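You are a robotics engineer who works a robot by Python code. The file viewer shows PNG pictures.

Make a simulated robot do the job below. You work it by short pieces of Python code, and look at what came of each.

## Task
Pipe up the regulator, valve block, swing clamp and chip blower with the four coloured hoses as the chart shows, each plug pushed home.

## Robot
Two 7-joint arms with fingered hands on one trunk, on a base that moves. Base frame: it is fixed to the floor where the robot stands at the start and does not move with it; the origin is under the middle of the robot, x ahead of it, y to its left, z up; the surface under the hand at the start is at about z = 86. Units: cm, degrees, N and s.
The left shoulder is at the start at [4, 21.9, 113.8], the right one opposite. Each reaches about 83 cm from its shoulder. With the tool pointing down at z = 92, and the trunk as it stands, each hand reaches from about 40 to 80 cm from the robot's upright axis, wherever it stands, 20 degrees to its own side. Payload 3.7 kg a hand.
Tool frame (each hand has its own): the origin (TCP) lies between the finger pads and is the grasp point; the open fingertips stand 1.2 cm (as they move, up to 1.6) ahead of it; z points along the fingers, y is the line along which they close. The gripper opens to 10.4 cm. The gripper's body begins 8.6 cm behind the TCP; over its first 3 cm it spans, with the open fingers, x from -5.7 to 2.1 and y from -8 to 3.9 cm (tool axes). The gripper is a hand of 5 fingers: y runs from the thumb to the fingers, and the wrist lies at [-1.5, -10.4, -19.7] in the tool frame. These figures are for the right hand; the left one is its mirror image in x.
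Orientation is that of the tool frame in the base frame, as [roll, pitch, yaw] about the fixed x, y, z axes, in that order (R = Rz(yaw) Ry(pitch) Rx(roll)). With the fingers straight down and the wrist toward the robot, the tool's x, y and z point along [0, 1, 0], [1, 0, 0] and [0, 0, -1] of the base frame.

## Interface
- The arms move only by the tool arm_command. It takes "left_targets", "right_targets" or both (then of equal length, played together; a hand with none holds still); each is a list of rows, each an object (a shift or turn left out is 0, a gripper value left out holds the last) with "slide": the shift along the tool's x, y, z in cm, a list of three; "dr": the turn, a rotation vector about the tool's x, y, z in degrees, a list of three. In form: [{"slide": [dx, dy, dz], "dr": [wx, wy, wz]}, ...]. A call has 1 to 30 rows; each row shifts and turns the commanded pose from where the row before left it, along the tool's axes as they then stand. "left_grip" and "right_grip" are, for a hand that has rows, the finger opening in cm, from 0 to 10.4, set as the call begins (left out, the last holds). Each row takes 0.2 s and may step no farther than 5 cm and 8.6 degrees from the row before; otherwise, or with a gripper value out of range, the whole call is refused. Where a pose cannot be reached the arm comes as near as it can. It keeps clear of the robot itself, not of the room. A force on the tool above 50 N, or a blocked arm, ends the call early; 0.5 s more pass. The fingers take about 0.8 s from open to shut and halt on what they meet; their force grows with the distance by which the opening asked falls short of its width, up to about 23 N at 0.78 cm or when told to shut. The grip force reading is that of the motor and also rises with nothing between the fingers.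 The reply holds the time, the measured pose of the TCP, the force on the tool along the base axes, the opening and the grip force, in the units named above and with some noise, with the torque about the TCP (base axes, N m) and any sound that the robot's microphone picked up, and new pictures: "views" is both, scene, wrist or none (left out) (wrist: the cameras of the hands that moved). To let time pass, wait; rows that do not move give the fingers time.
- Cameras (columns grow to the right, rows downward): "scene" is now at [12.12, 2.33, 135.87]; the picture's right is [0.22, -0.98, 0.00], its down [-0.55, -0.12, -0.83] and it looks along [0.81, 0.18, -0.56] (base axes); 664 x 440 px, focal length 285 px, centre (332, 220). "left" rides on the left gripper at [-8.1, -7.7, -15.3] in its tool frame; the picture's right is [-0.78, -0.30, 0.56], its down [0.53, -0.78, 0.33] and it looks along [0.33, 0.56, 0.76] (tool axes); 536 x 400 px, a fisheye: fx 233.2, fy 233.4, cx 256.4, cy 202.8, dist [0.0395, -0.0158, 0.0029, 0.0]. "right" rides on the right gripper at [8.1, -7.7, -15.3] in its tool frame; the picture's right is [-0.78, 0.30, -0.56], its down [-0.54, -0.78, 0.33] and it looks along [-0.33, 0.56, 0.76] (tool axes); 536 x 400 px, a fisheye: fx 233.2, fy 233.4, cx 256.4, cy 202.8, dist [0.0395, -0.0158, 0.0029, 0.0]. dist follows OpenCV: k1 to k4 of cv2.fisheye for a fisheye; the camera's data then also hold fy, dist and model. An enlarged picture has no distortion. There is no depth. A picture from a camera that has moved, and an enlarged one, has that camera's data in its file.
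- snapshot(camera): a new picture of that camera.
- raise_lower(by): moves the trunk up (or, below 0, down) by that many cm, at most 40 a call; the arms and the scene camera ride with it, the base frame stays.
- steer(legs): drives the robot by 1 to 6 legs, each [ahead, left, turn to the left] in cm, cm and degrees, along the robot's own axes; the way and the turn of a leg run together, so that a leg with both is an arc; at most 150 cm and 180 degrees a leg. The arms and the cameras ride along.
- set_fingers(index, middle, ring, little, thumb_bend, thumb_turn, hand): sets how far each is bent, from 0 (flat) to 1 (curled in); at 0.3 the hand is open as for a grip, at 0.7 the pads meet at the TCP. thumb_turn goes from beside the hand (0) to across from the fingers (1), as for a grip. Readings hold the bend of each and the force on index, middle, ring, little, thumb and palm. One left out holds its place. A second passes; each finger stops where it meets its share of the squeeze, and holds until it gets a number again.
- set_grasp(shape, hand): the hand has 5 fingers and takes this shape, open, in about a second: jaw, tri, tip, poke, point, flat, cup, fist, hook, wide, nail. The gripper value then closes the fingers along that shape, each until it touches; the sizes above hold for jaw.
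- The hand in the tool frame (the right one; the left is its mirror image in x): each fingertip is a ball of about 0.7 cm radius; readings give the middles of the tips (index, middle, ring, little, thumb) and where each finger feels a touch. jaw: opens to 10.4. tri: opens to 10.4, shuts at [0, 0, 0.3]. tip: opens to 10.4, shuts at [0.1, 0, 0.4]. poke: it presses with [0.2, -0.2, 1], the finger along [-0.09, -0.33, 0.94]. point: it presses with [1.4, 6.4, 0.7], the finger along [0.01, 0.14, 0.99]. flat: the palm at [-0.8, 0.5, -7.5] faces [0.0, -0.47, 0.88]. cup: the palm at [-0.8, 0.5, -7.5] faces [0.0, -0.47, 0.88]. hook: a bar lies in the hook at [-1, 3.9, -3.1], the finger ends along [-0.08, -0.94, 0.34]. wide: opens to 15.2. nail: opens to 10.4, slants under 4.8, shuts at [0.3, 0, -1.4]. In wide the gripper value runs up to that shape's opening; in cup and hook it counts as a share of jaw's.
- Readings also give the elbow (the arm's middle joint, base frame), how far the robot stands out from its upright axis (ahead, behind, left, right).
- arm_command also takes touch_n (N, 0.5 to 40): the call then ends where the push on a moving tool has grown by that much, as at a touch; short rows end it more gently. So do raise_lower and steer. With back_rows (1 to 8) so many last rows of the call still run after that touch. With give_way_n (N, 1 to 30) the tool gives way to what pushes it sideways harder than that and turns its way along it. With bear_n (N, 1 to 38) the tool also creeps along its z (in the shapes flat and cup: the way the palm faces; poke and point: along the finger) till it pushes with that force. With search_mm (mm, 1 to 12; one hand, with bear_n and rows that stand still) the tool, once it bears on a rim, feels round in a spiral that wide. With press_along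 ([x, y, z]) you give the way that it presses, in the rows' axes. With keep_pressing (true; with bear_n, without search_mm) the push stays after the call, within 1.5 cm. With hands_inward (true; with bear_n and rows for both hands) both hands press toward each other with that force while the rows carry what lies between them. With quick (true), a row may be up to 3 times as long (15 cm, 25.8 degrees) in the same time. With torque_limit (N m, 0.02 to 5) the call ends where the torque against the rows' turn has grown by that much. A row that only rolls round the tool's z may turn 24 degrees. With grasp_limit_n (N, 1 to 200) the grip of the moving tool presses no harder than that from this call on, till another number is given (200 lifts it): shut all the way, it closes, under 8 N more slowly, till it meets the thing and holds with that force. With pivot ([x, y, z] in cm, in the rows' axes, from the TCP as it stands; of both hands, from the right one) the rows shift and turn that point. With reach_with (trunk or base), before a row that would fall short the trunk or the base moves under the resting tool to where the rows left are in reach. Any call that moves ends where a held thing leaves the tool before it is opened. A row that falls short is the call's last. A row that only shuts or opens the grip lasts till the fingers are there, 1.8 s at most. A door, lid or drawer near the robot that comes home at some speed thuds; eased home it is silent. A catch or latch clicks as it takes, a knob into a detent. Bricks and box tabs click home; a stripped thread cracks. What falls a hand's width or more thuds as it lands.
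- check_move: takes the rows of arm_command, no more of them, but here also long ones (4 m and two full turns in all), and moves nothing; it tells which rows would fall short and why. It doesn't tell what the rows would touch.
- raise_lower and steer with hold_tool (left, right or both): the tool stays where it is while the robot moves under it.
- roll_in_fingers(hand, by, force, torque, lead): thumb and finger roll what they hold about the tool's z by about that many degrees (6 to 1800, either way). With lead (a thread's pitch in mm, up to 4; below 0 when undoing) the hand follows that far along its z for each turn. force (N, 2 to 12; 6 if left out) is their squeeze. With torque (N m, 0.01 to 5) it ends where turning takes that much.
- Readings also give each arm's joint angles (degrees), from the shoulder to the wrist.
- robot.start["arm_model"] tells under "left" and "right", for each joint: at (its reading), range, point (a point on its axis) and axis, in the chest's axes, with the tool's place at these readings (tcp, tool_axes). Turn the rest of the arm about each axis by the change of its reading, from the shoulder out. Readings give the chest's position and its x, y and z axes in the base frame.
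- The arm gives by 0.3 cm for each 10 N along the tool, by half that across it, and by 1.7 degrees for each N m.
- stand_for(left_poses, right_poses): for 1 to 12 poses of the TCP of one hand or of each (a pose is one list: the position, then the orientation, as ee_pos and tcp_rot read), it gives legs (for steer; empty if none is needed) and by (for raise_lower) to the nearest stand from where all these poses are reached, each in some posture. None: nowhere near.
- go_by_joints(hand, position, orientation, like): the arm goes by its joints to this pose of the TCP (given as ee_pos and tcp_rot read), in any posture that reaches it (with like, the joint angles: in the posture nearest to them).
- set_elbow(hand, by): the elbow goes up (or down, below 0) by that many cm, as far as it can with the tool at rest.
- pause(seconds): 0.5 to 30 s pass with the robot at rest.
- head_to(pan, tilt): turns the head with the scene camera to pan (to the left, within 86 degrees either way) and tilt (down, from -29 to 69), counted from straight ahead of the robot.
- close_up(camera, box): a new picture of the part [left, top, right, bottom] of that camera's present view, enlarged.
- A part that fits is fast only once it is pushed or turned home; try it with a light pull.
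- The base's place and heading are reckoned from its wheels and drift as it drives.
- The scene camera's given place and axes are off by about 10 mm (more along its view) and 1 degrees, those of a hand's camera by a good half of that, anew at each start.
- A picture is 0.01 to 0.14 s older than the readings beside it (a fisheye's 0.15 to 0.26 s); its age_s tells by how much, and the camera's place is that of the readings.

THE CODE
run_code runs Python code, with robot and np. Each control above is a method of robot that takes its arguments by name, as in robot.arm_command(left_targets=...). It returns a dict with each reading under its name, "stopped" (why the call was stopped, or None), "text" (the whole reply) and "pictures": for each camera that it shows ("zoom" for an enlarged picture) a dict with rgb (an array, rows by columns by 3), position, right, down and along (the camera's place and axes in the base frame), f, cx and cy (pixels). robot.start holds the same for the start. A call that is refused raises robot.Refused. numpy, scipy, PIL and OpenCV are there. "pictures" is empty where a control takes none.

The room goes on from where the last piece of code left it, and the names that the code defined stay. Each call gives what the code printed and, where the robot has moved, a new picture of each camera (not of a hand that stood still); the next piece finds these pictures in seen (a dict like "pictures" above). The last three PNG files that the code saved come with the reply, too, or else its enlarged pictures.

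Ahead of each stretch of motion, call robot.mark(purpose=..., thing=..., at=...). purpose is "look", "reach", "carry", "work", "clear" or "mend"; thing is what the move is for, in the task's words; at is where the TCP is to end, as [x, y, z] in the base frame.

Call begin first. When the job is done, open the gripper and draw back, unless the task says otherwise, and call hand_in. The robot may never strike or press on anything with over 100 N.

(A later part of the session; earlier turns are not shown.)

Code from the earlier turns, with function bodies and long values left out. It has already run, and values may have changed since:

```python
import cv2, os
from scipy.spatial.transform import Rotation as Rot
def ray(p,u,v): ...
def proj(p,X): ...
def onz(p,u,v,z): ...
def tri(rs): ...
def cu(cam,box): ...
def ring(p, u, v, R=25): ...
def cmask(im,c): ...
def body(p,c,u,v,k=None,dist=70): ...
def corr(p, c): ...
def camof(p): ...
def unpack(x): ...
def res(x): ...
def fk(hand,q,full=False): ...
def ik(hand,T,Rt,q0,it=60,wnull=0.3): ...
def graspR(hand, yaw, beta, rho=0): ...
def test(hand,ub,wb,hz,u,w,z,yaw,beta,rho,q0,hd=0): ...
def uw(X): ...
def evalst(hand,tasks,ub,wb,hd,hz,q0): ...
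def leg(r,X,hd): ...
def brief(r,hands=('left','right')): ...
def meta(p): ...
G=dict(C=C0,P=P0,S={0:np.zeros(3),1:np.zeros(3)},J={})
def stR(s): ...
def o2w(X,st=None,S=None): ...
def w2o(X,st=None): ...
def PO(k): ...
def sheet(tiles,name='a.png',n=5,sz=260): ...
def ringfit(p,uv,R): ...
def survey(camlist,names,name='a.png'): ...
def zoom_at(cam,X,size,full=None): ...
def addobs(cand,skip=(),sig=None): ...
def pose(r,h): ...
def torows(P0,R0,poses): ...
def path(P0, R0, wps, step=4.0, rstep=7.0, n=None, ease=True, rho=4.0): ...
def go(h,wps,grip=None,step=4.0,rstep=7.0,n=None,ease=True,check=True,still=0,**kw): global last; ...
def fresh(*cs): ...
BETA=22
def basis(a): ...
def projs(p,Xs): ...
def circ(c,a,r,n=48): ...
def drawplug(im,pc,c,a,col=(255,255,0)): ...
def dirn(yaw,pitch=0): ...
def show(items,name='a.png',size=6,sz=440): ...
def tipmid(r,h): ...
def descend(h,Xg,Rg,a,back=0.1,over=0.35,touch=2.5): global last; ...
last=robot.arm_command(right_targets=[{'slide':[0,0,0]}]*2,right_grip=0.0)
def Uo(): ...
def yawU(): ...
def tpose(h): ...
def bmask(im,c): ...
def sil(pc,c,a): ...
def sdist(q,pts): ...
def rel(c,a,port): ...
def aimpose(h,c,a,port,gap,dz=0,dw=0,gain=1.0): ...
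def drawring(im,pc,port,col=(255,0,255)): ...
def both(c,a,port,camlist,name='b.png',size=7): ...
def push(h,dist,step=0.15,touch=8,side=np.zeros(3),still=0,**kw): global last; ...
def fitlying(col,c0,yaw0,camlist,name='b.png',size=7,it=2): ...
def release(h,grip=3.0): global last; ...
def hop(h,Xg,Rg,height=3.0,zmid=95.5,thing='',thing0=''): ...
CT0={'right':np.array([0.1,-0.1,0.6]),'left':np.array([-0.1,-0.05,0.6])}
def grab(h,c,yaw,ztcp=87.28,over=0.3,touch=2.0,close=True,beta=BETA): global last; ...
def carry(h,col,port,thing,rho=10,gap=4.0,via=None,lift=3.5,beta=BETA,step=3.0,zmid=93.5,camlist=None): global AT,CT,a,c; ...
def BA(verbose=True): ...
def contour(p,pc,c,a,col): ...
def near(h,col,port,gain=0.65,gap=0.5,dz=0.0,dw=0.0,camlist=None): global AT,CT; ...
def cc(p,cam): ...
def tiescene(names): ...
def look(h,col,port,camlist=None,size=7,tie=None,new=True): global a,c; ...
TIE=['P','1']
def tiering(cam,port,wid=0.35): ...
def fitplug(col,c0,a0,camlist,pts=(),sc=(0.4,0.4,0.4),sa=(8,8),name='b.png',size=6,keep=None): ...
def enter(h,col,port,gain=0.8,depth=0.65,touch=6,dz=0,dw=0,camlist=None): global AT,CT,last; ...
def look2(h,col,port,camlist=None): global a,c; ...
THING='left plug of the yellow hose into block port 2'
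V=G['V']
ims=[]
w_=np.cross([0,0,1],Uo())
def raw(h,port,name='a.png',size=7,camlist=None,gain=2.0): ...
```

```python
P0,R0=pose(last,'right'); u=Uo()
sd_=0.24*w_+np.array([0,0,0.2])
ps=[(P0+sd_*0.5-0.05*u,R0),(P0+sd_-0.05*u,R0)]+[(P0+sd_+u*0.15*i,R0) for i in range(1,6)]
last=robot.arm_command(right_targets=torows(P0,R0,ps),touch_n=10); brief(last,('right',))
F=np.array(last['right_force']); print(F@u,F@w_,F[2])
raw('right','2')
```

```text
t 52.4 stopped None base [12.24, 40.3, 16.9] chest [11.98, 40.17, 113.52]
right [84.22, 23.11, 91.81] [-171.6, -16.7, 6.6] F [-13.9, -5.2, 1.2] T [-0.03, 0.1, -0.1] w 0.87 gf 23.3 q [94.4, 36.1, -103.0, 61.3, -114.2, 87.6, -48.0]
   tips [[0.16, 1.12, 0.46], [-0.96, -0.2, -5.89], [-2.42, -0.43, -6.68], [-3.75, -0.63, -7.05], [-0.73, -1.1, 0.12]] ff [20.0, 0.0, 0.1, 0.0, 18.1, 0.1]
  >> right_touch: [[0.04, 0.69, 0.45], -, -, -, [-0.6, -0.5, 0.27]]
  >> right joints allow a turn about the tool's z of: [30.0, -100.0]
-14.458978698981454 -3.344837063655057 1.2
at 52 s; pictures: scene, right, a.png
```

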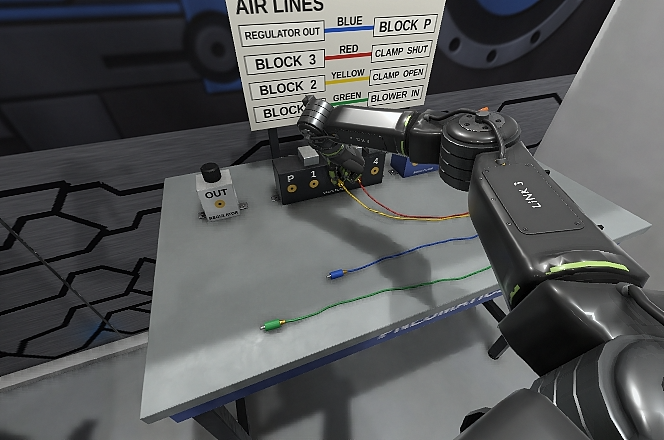

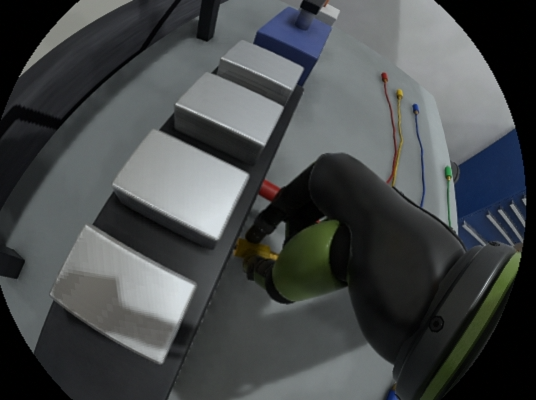

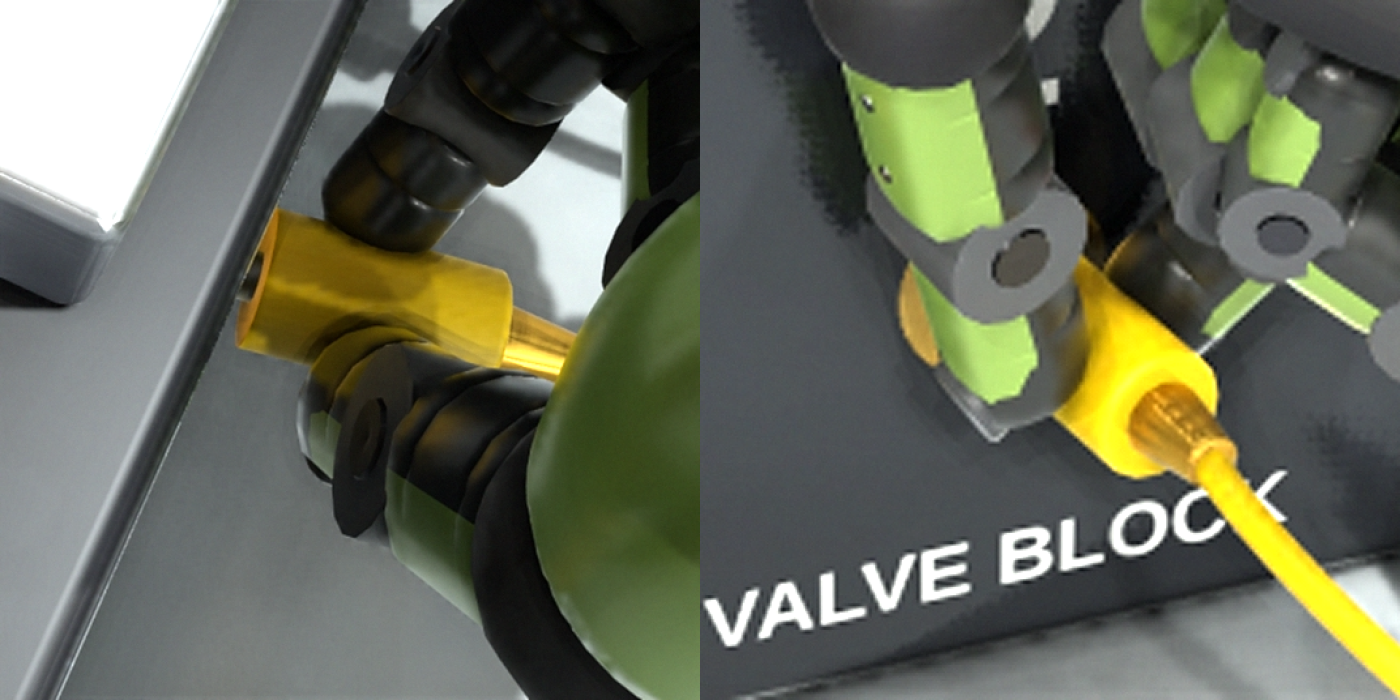

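```python
def swivel(h,yaw,pitch=0,back=0,side=np.zeros(3),n=3,arm=1.7):
    global last
    P0,R0=pose(last,h); u=Uo(); w=np.cross([0,0,1],u); piv=P0+R0@CT0[h]+u*arm; ps=[]
    for i in range(1,n+1):
        f=i/n; D=Rot.from_rotvec(np.radians(np.array([0,0,yaw])-w*pitch)*f).as_matrix()
        ps.append((piv+D@(P0-piv)-u*back*f+np.array(side)*f,D@R0))
    last=robot.arm_command(**{h+'_targets':torows(P0,R0,ps)}); brief(last,(h,))
    F=np.array(last[h+'_force']); print('F',np.array([F@u,F@w,F[2]]))
robot.mark(purpose='mend',thing='left plug of the yellow hose, cocked in block port 2',at=[float(v) for v in pose(last,'right')[0]])
swivel('right',-7,back=0.7)
raw('right','2')
```

```text
t 53.5 stopped None base [12.27, 40.3, 17.0] chest [12.21, 40.24, 113.39]
right [83.92, 23.46, 91.75] [-171.6, -17.2, -0.3] F [-4.8, -4.3, -0.1] T [-0.04, 0.02, -0.07] w 0.88 gf 22.5 q [94.1, 34.2, -102.8, 59.9, -113.7, 91.2, -41.7]
   tips [[0.16, 1.12, 0.46], [-0.96, -0.2, -5.89], [-2.42, -0.43, -6.68], [-3.75, -0.63, -7.05], [-0.42, -1.0, 0.1]] ff [21.4, 0.0, 0.0, 0.1, 17.5, 0.0]
  >> right_touch: [[-0.09, 0.71, 0.55], -, -, -, [-0.42, -0.63, 0.25]]
  >> right joints allow a turn about the tool's z of: [30.0, -110.0]
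F [-5.32 -3.64 -0.1 ]
at 53 s; pictures: scene, right, a.png
```

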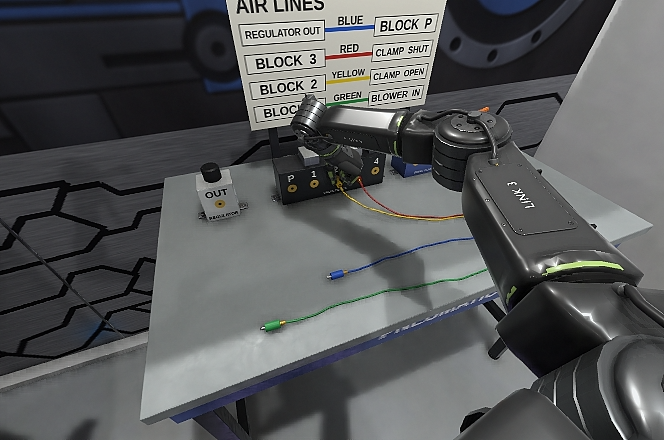

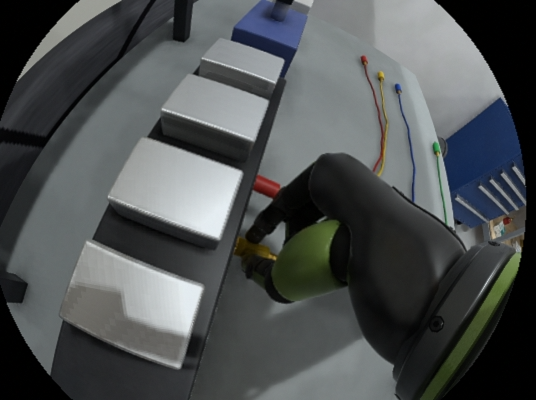

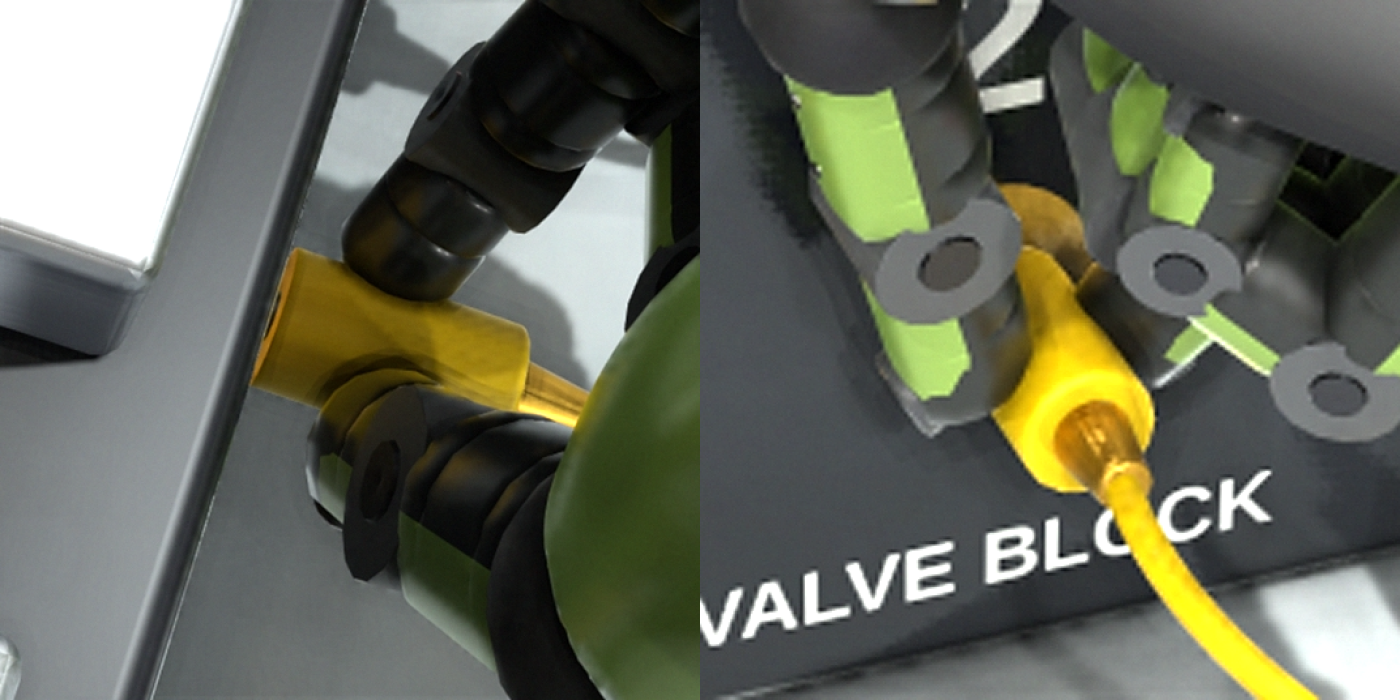

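```python
def tail(port,tu,tv,back,size=7,sz=700):
    tiescene(TIE); p=zoom_at('scene',PO(port)-Uo()*1.5,size); pc=cc(p,'scene'); h,w=p['rgb'].shape[:2]; m=min(h,w); out=[]
    for (a_,b_),bk in zip(zip(tu,tv),back):
        o,d=ray(pc,(w-m)//2+a_*m/sz,(h-m)//2+b_*m/sz); u=Uo(); t=((PO(port)-u*bk-o)@u)/(d@u); e=o+t*d-PO(port); print('back',bk,'left,up',np.array([e@np.cross([0,0,1],u),e[2]]))
tail('2',[376,426],[430,476],[2.72,3.7])
```

```text
scene shifts [0.01 0.02 0.  ] [0.01 0.01 0.  ]
back 2.72 left,up [ 0.06 -0.15]
back 3.7 left,up [-0.11 -0.14]
at 53 s; pictures: 310_zoom.png, 311_zoom.png, 312_zoom.png
```

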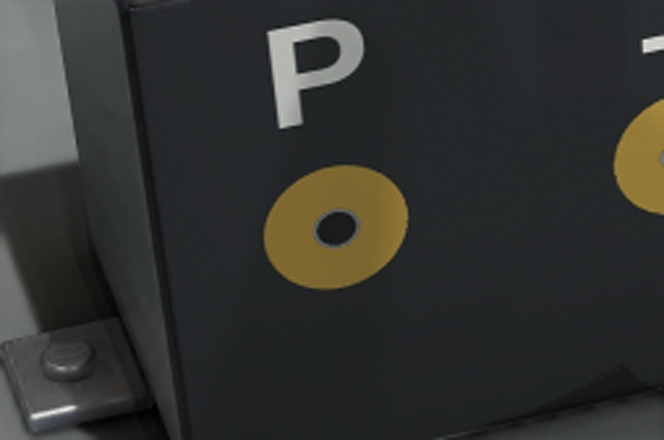

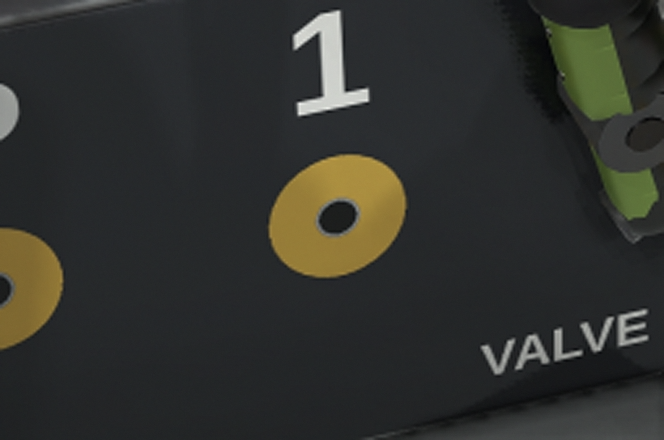

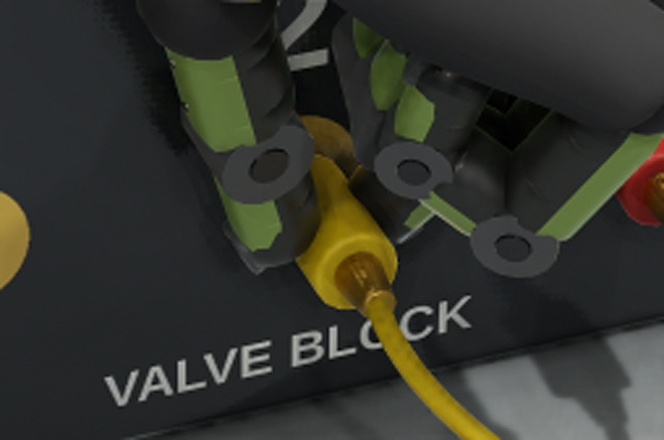

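```python
def press(h,dist,yaw=0,side=np.zeros(3),step=0.15,touch=12,arm=0.4):
    global last
    P0,R0=pose(last,h); u=Uo(); w=np.cross([0,0,1],u); piv=P0+R0@CT0[h]+u*arm; n=int(np.ceil(dist/step)); ps=[]
    for i in range(1,n+1):
        f=i/n; D=Rot.from_euler('z',yaw*f,degrees=True).as_matrix()
        ps.append((piv+D@(P0-piv)+u*dist*f+np.array(side)*min(1,i/2),D@R0))
    last=robot.arm_command(**{h+'_targets':torows(P0,R0,ps)},touch_n=touch); brief(last,(h,))
    F=np.array(last[h+'_force']); print('F',np.array([F@u,F@w,F[2]]))
robot.mark(purpose='work',thing=THING,at=[float(v) for v in pose(last,'right')[0]+Uo()*0.3])
press('right',0.75,yaw=-4,side=[0,0,0.08],touch=13)
raw('right','2')
```

```text
t 55.1 stopped None base [12.26, 40.3, 16.9] chest [12.03, 40.22, 113.47]
right [84.38, 23.64, 92.0] [-171.7, -16.8, -4.3] F [-9.5, -4.7, 2.4] T [-0.06, 0.02, -0.04] w 0.87 gf 22.7 q [93.5, 30.9, -102.5, 53.6, -112.8, 92.6, -41.0]
   tips [[0.16, 1.12, 0.46], [-0.96, -0.2, -5.89], [-2.42, -0.43, -6.68], [-3.75, -0.63, -7.05], [-0.46, -0.91, 0.09]] ff [20.8, 0.1, 0.0, 0.0, 17.8, 0.0]
  >> right_touch: [[0.03, 0.74, 0.5], -, -, -, [-0.48, -0.48, 0.38]]
  >> right joints allow a turn about the tool's z of: [20.0, -120.0]
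  >> heard: snap
F [-10.03  -3.42   2.4 ]
at 55 s; pictures: scene, right, a.png
```

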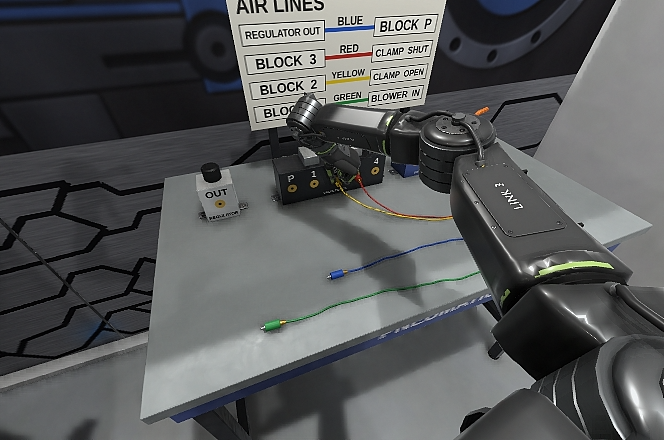

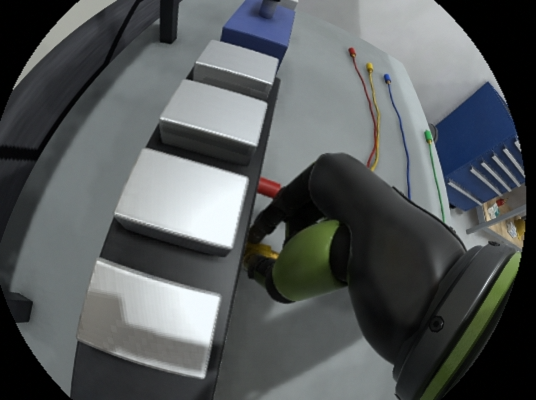

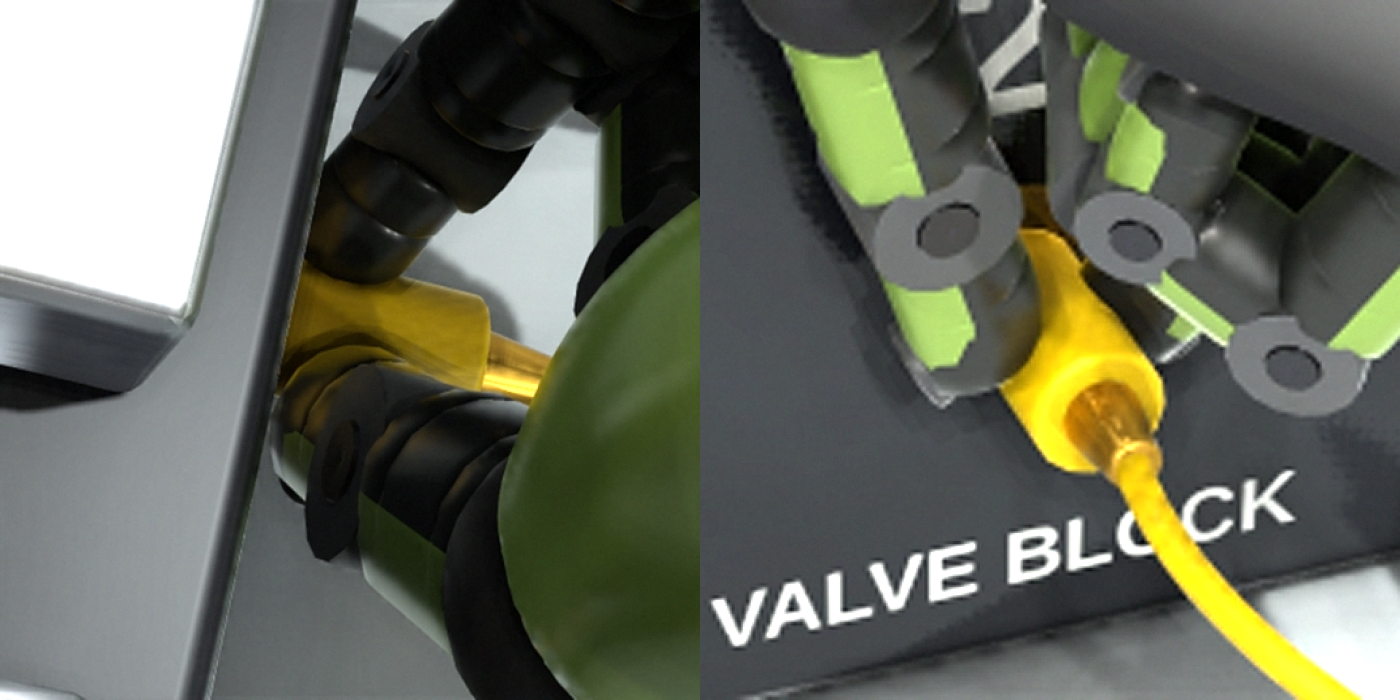

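```python
def tug(h,yaw=0,target=3.5,side=np.zeros(3),arm=1.0):
    F=np.array(last[h+'_force'])@Uo(); swivel(h,yaw,back=(target-F)/15.0,side=side,n=4,arm=arm)
tug('right',yaw=6,side=[0,0,-0.05])
raw('right','2')
```

```text
t 56.5 stopped None base [12.27, 40.3, 17.0] chest [12.19, 40.25, 113.36]
right [83.76, 23.57, 92.24] [-171.5, -17.4, 1.6] F [-1.4, -4.5, 6.1] T [-0.01, 0.03, 0.01] w 0.79 gf 0.1 q [94.6, 35.2, -102.7, 61.7, -114.1, 90.6, -42.7]
   tips [[0.23, 0.53, 0.2], [-0.96, -0.2, -5.89], [-2.42, -0.43, -6.68], [-3.75, -0.63, -7.05], [0.18, -0.26, 0.02]] ff [0.0, 0.0, 0.0, 0.1, 0.0, 0.1]
  >> right joints allow a turn about the tool's z of: [40.0, -110.0]
F [-1.97 -4.28  6.1 ]
at 56 s; pictures: scene, right, a.png
```

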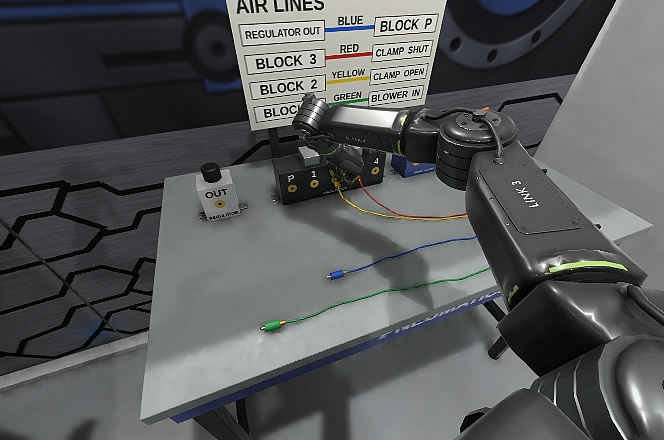

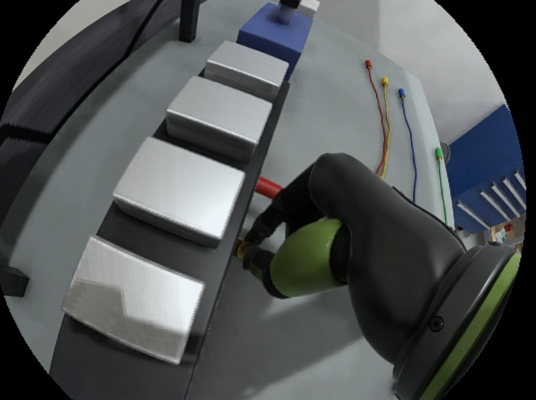

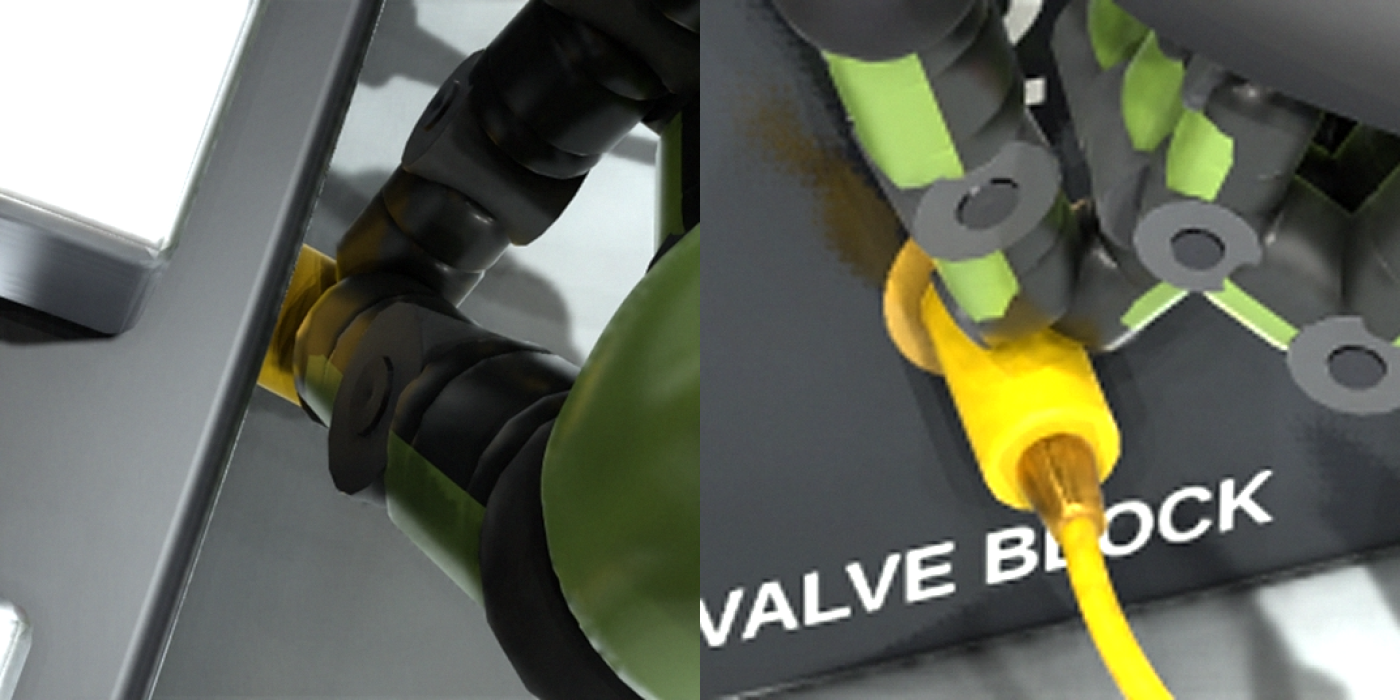

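```python
robot.mark(purpose='mend',thing='left plug of the yellow hose, slipped from the pinch in block port 2',at=[float(v) for v in pose(last,'right')[0]-[0,0,0.7]])
release('right',2.7); brief(last,('right',))
raw('right','2')
tiescene(TIE); P,R=tpose('right'); cpl=PO('2')-Uo()*1.3
print('plug in tool (cam)',R.T@(cpl-P),'(ee)',R.T@(cpl-pose(last,'right')[0]))
both(cpl,Uo(),'2',['right','scene'])
```

```text
t 58.4 stopped None base [12.26, 40.3, 16.9] chest [12.23, 40.34, 113.37]
right [83.83, 23.57, 92.04] [-171.5, -17.3, 1.7] F [-0.6, -0.2, 0.2] T [0.03, -0.01, 0.0] w 2.79 gf 0.0 q [94.7, 35.2, -102.8, 61.6, -114.0, 90.7, -42.8]
   tips [[0.04, 2.15, 0.43], [-1.0, -0.34, -4.77], [-2.5, -0.71, -5.54], [-3.7, -0.74, -6.22], [0.02, -2.07, 0.29]] ff [0.0, 0.0, 0.1, 0.1, 0.0, 0.0]
  >> left_mean force: [0.28, -0.11, 0.2]
  >> right_mean force: [0.38, -0.41, 0.59]
  >> right joints allow a turn about the tool's z of: [40.0, -110.0]
scene shifts [0.01 0.02 0.  ] [0.01 0.01 0.01]
plug in tool (cam) [-0.06  0.23  1.32] (ee) [0.07 0.34 1.27]
at 58 s; pictures: scene, right, a.png, b.png
```

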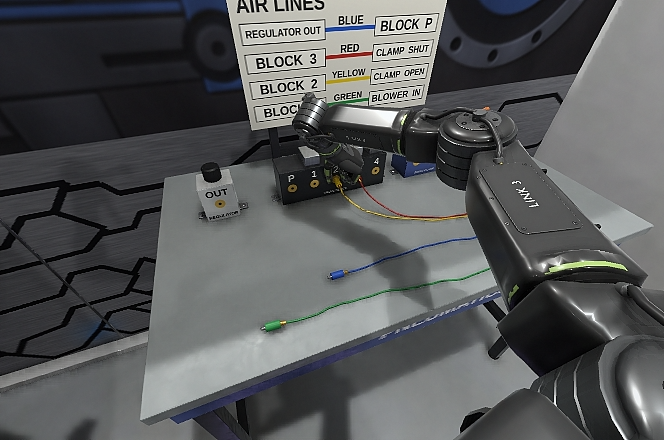

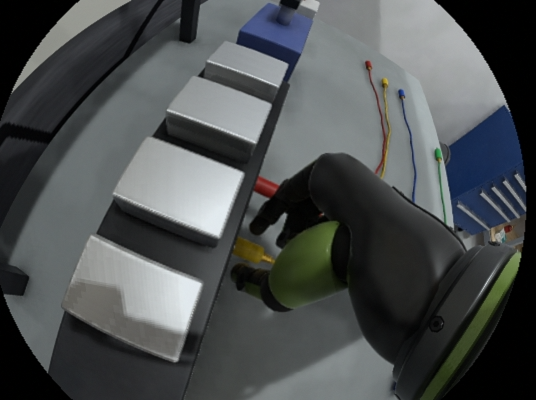

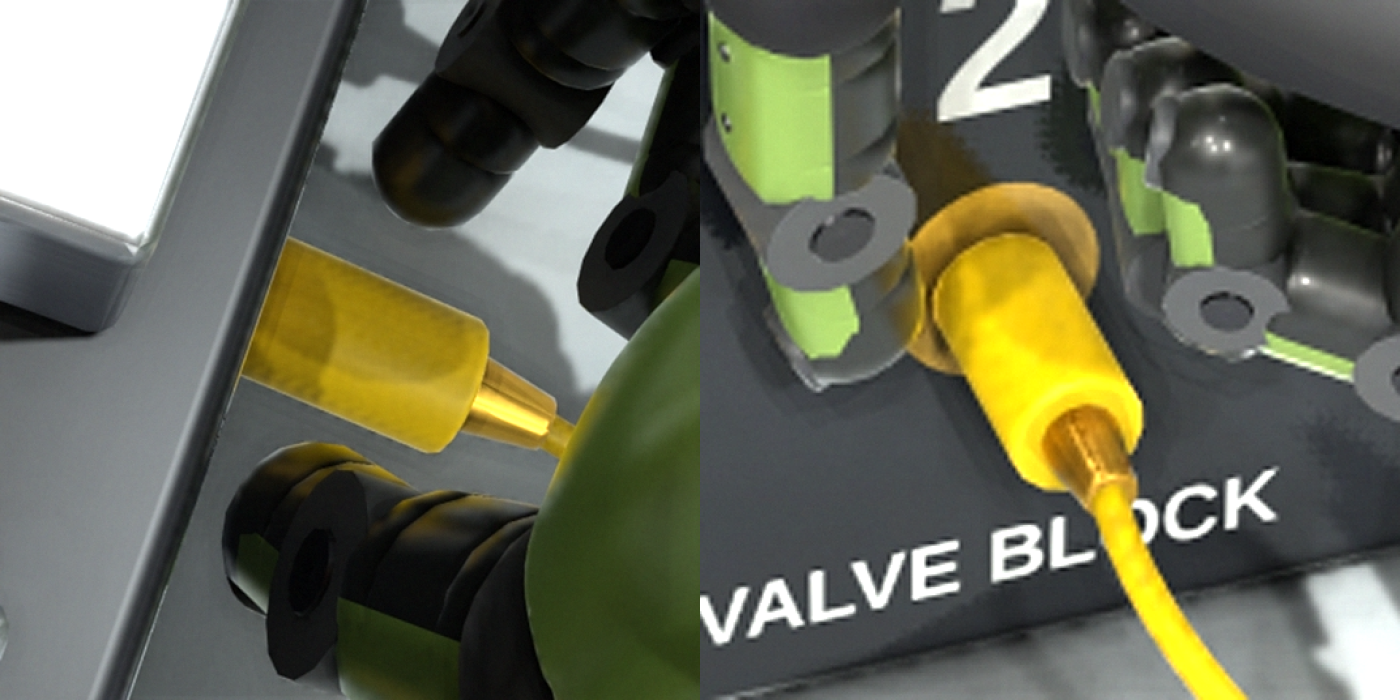

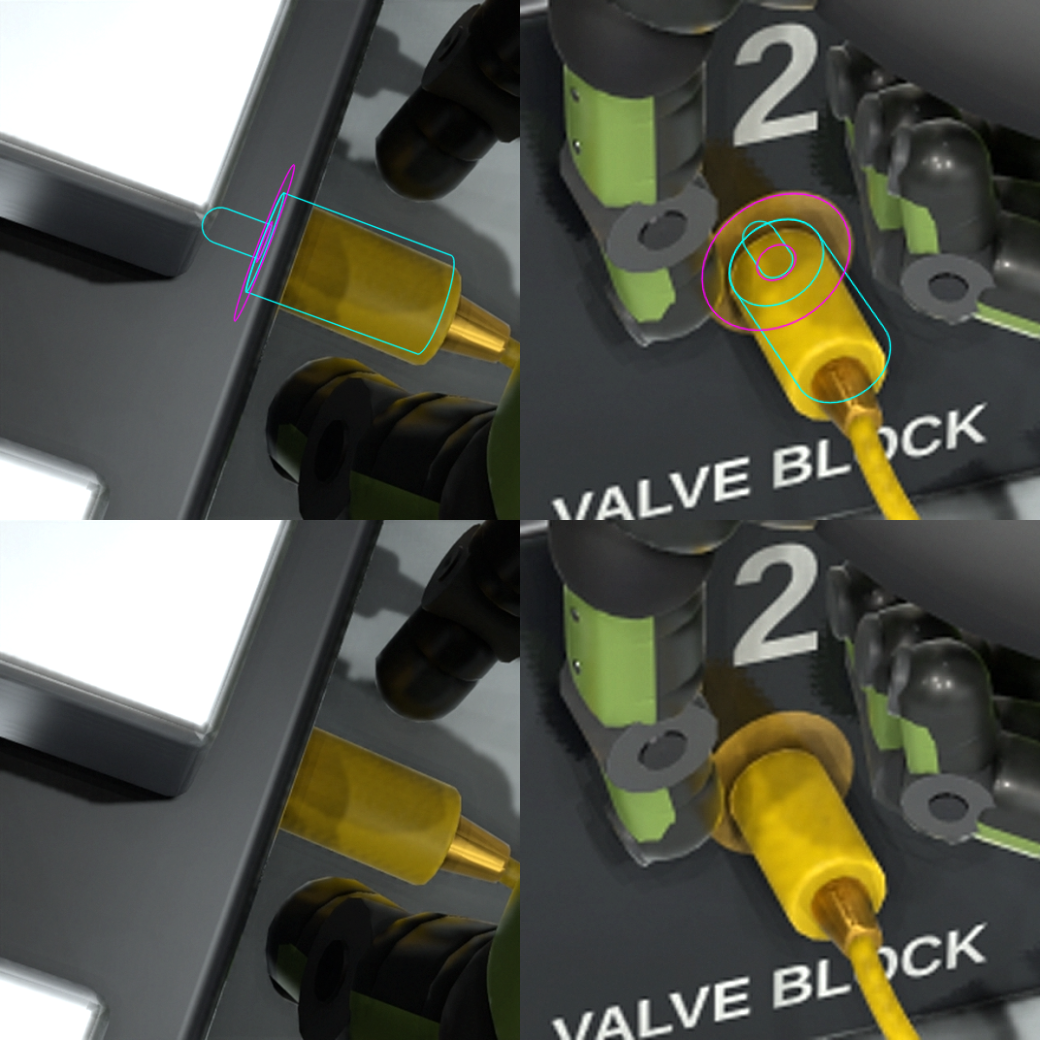

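```python
last=robot.arm_command(right_targets=[{'slide':[-0.06,0.12,0.45]}]*2)
last=robot.arm_command(right_targets=[{'slide':[0,0,0]}]*2,right_grip=0.0); brief(last,('right',))
robot.mark(purpose='work',thing=THING,at=[float(v) for v in pose(last,'right')[0]+Uo()*0.2])
press('right',0.75,touch=11)
raw('right','2')
```

```text
t 60.5 stopped None base [12.26, 40.3, 16.9] chest [12.26, 40.36, 113.36]
right [83.87, 23.58, 90.81] [-171.5, -17.3, 1.7] F [-0.7, 0.1, 0.2] T [0.0, 0.02, 0.01] w 1.05 gf 23.0 q [93.4, 35.0, -103.0, 61.2, -114.4, 89.5, -42.2]
   tips [[0.07, 1.14, 0.28], [-0.83, -0.46, -5.11], [-2.55, -0.7, -5.93], [-3.63, -0.8, -6.46], [-0.02, -1.07, 0.19]] ff [19.0, 0.0, 0.0, 0.0, 19.4, 0.0]
  >> left_mean force: [0.21, 0.0, -0.14]
  >> right_mean force: [-0.19, 0.04, -0.28]
  >> right_touch: [[0.18, 0.75, 0.21], -, -, -, [0.04, -0.58, 0.03]]
  >> right joints allow a turn about the tool's z of: [40.0, -110.0]
t 61.9 stopped None base [12.25, 40.3, 16.9] chest [12.03, 40.28, 113.38]
right [84.45, 23.53, 90.51] [-171.5, -17.0, 1.8] F [-9.2, -0.8, 0.2] T [-0.03, 0.02, -0.06] w 1.03 gf 23.3 q [92.9, 33.9, -102.9, 58.4, -114.2, 88.6, -43.9]
   tips [[0.1, 0.95, 0.32], [-0.82, -0.16, -5.84], [-2.54, -0.55, -6.5], [-3.62, -0.64, -7.05], [-0.38, -0.88, 0.12]] ff [17.5, 0.0, 0.0, 0.0, 17.9, 0.1]
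  >> right_touch: [[0.06, 0.67, 0.04], -, -, -, [-0.18, -0.47, -0.01]]
  >> right joints allow a turn about the tool's z of: [30.0, -110.0]
F [-9.23  0.41  0.2 ]
at 62 s; pictures: scene, right, a.png
```

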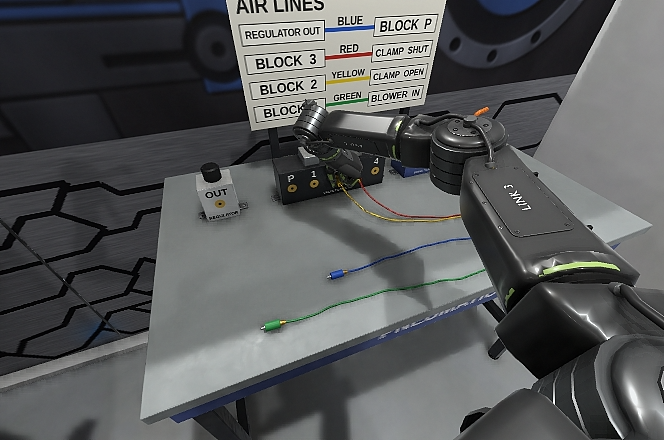

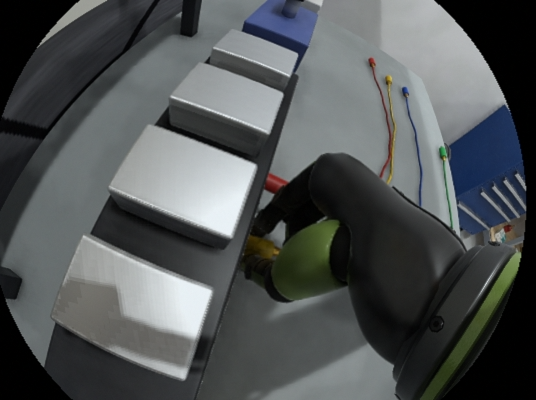

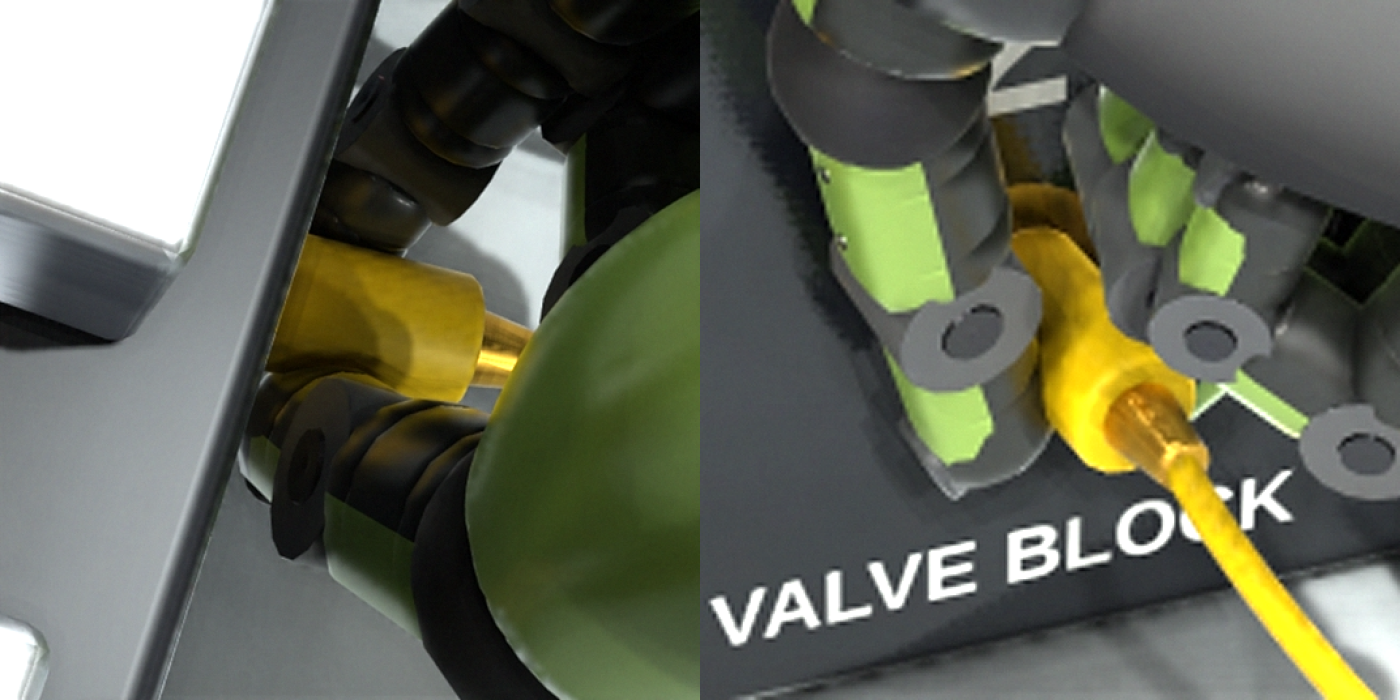

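```python
push('right',-0.9,step=0.23,touch=None,still=2)
raw('right','2')
```

```text
t 63.3 stopped None base [12.27, 40.3, 17.0] chest [12.31, 40.32, 113.4]
right [83.9, 23.53, 90.77] [-171.4, -17.4, 2.1] F [0.7, 0.6, 0.7] T [0.02, -0.01, 0.03] w 0.95 gf 10.5 q [93.3, 35.6, -102.9, 62.1, -114.6, 89.0, -42.0]
   tips [[0.09, 0.92, 0.25], [-0.82, -0.16, -5.84], [-2.58, -0.42, -6.62], [-3.82, -0.55, -7.01], [0.06, -1.02, 0.18]] ff [7.9, 0.1, 0.0, 0.0, 8.3, 0.0]
  >> left_mean force: [0.24, -0.09, -0.1]
  >> right_mean force: [0.78, 1.75, 0.05]
  >> right_touch: [[0.22, 0.69, -0.15], -, -, -, [0.28, -0.62, -0.08]]
  >> right joints allow a turn about the tool's z of: [40.0, -110.0]
went [-0.55  0.07  0.26] F [0.77 0.5  0.7 ]
at 63 s; pictures: scene, right, a.png
```

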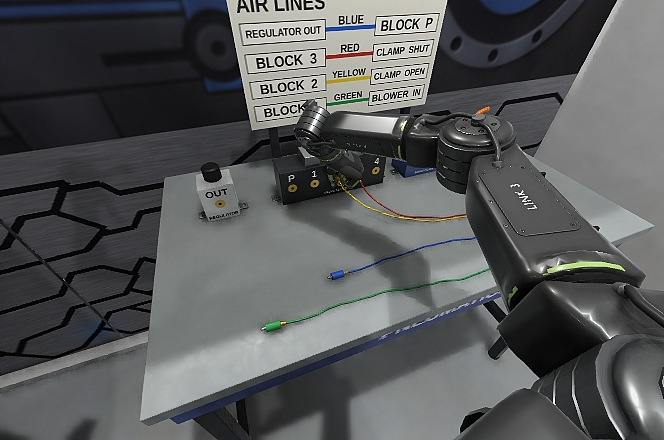

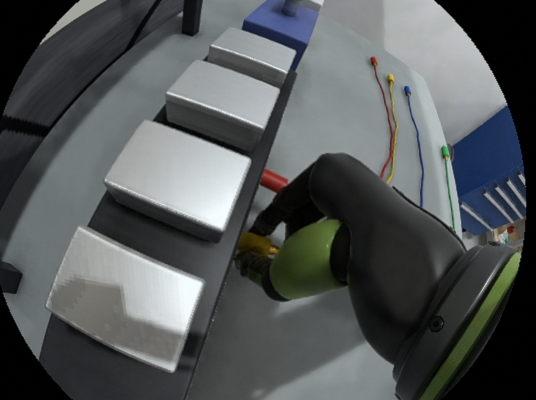

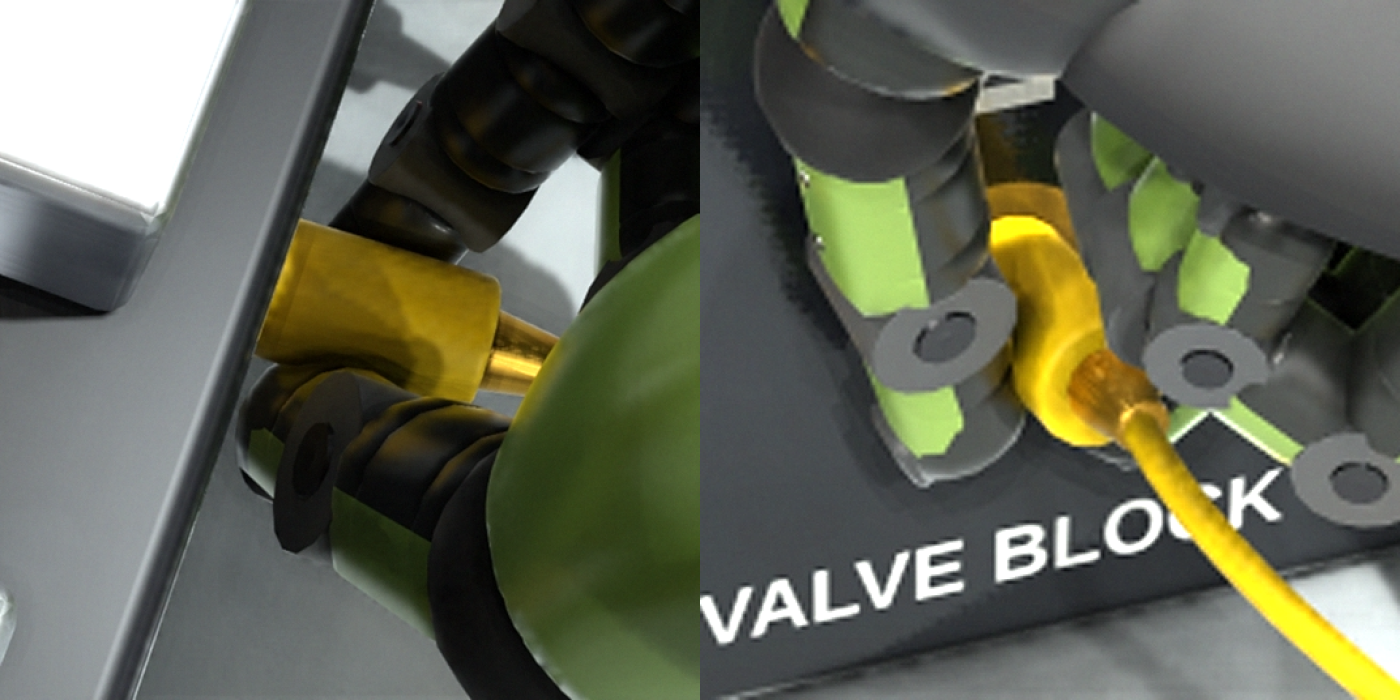

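```python
push('right',-0.3,step=0.15,touch=None,still=2)
raw('right','2')
```

```text
t 64.6 stopped None base [12.26, 40.3, 16.9] chest [12.44, 40.36, 113.61]
right [83.79, 23.58, 90.59] [-171.3, -17.4, 2.1] F [3.5, 2.2, 0.4] T [-0.03, 0.09, 0.02] w 0.81 gf 23.2 q [93.4, 36.0, -102.9, 63.2, -114.6, 89.2, -41.4]
   tips [[0.17, 0.84, 0.35], [-0.82, -0.16, -5.84], [-2.58, -0.42, -6.62], [-3.75, -0.58, -7.07], [0.17, -0.7, 0.18]] ff [16.7, 0.0, 0.1, 0.1, 17.6, 0.1]
  >> left_mean force: [-0.42, 0.19, 0.15]
  >> right_mean force: [3.47, 2.91, -0.09]
  >> right_touch: [[0.36, 0.78, -0.17], -, -, -, [0.41, -0.52, -0.21]]
  >> right joints allow a turn about the tool's z of: [40.0, -110.0]
went [-0.1   0.06 -0.18] F [3.76 1.73 0.4 ]
at 65 s; pictures: scene, a.png
```

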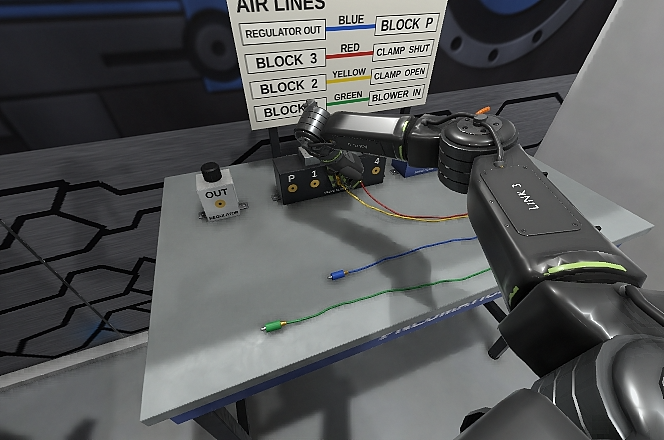

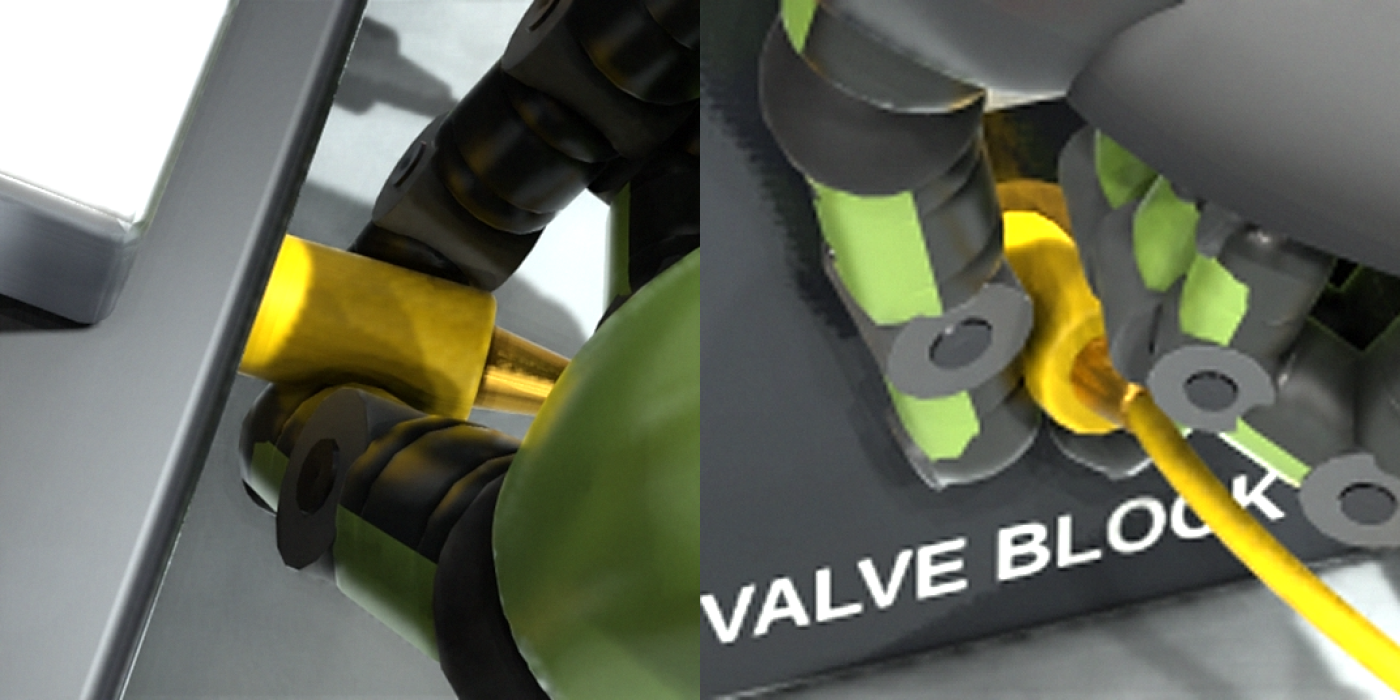

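```python
ZP_=86.78
fresh('scene'); tiescene(TIE)
cb,yb=fitlying('b',PO('bL'),98,['scene'])
Rg=graspR('right',yb,BETA)
hop('right',cb,Rg,thing='left plug of the blue hose',thing0='left plug of the yellow hose')
fresh('scene','right')
cb,yb=fitlying('b',cb,yb,['right'])
tiescene(TIE)
show([('scene',PO('2')-Uo()*1.3,Uo()),('scene',PO('3')-Uo()*1.3,Uo()),('right',PO('2')-Uo()*1.3,Uo()),('right',PO('3')-Uo()*1.3,Uo())],'a.png')
```

```text
scene shifts [0.01 0.02 0.  ] [0.01 0.02 0.01]
plug [57.64 30.08 86.78] yaw,pitch [96.82 -0.06] sd [0.05 0.04 0.02 0.52 0.3 ] shifts [ 0.   -0.02]
plug [57.64 30.08 86.79] yaw,pitch [96.87 -0.06] sd [0.05 0.04 0.02 0.53 0.3 ] shifts [ 0.   -0.02]
rows 17 miss [-0.18 -0.11  0.52] [ 0.18  0.21 -0.19]
t 70.5 stopped None base [12.26, 40.3, 16.9] chest [12.15, 40.25, 113.42]
right [57.46, 29.97, 90.71] [-179.8, -22.2, 96.6] F [0.1, -0.5, -0.3] T [0.0, 0.0, -0.03] w 3.18 gf 0.0 q [93.1, 81.0, -105.7, 136.7, -132.5, 51.5, -91.3]
   tips [[-0.04, 2.32, 0.33], [-0.91, -0.37, -4.65], [-2.5, -0.74, -5.51], [-3.77, -0.83, -6.24], [0.03, -2.24, 0.19]] ff [0.1, 0.0, 0.1, 0.0, 0.0, 0.0]
  >> right joints allow a turn about the tool's z of: [300.0, -30.0]
every row is in reach
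right fingertips at the last pose, as now bent (base frame): [[59.8, 30.3, 90.3], [57.4, 27.2, 94.8], [57.4, 25.4, 95.1], [57.4, 24.1, 95.2], [55.2, 29.7, 90.4]]
plug [57.42 30.05 86.78] yaw,pitch [97.87  0.02] sd [0.04 0.04 0.02 0.43 0.3 ] shifts [-0.    0.01]
plug [57.42 30.04 86.78] yaw,pitch [97.73  0.01] sd [0.04 0.04 0.02 0.44 0.3 ] shifts [-0.    0.01]
scene shifts [0.01 0.01 0.  ] [0.01 0.   0.01]
at 71 s; pictures: scene, right, b.png, a.png
```

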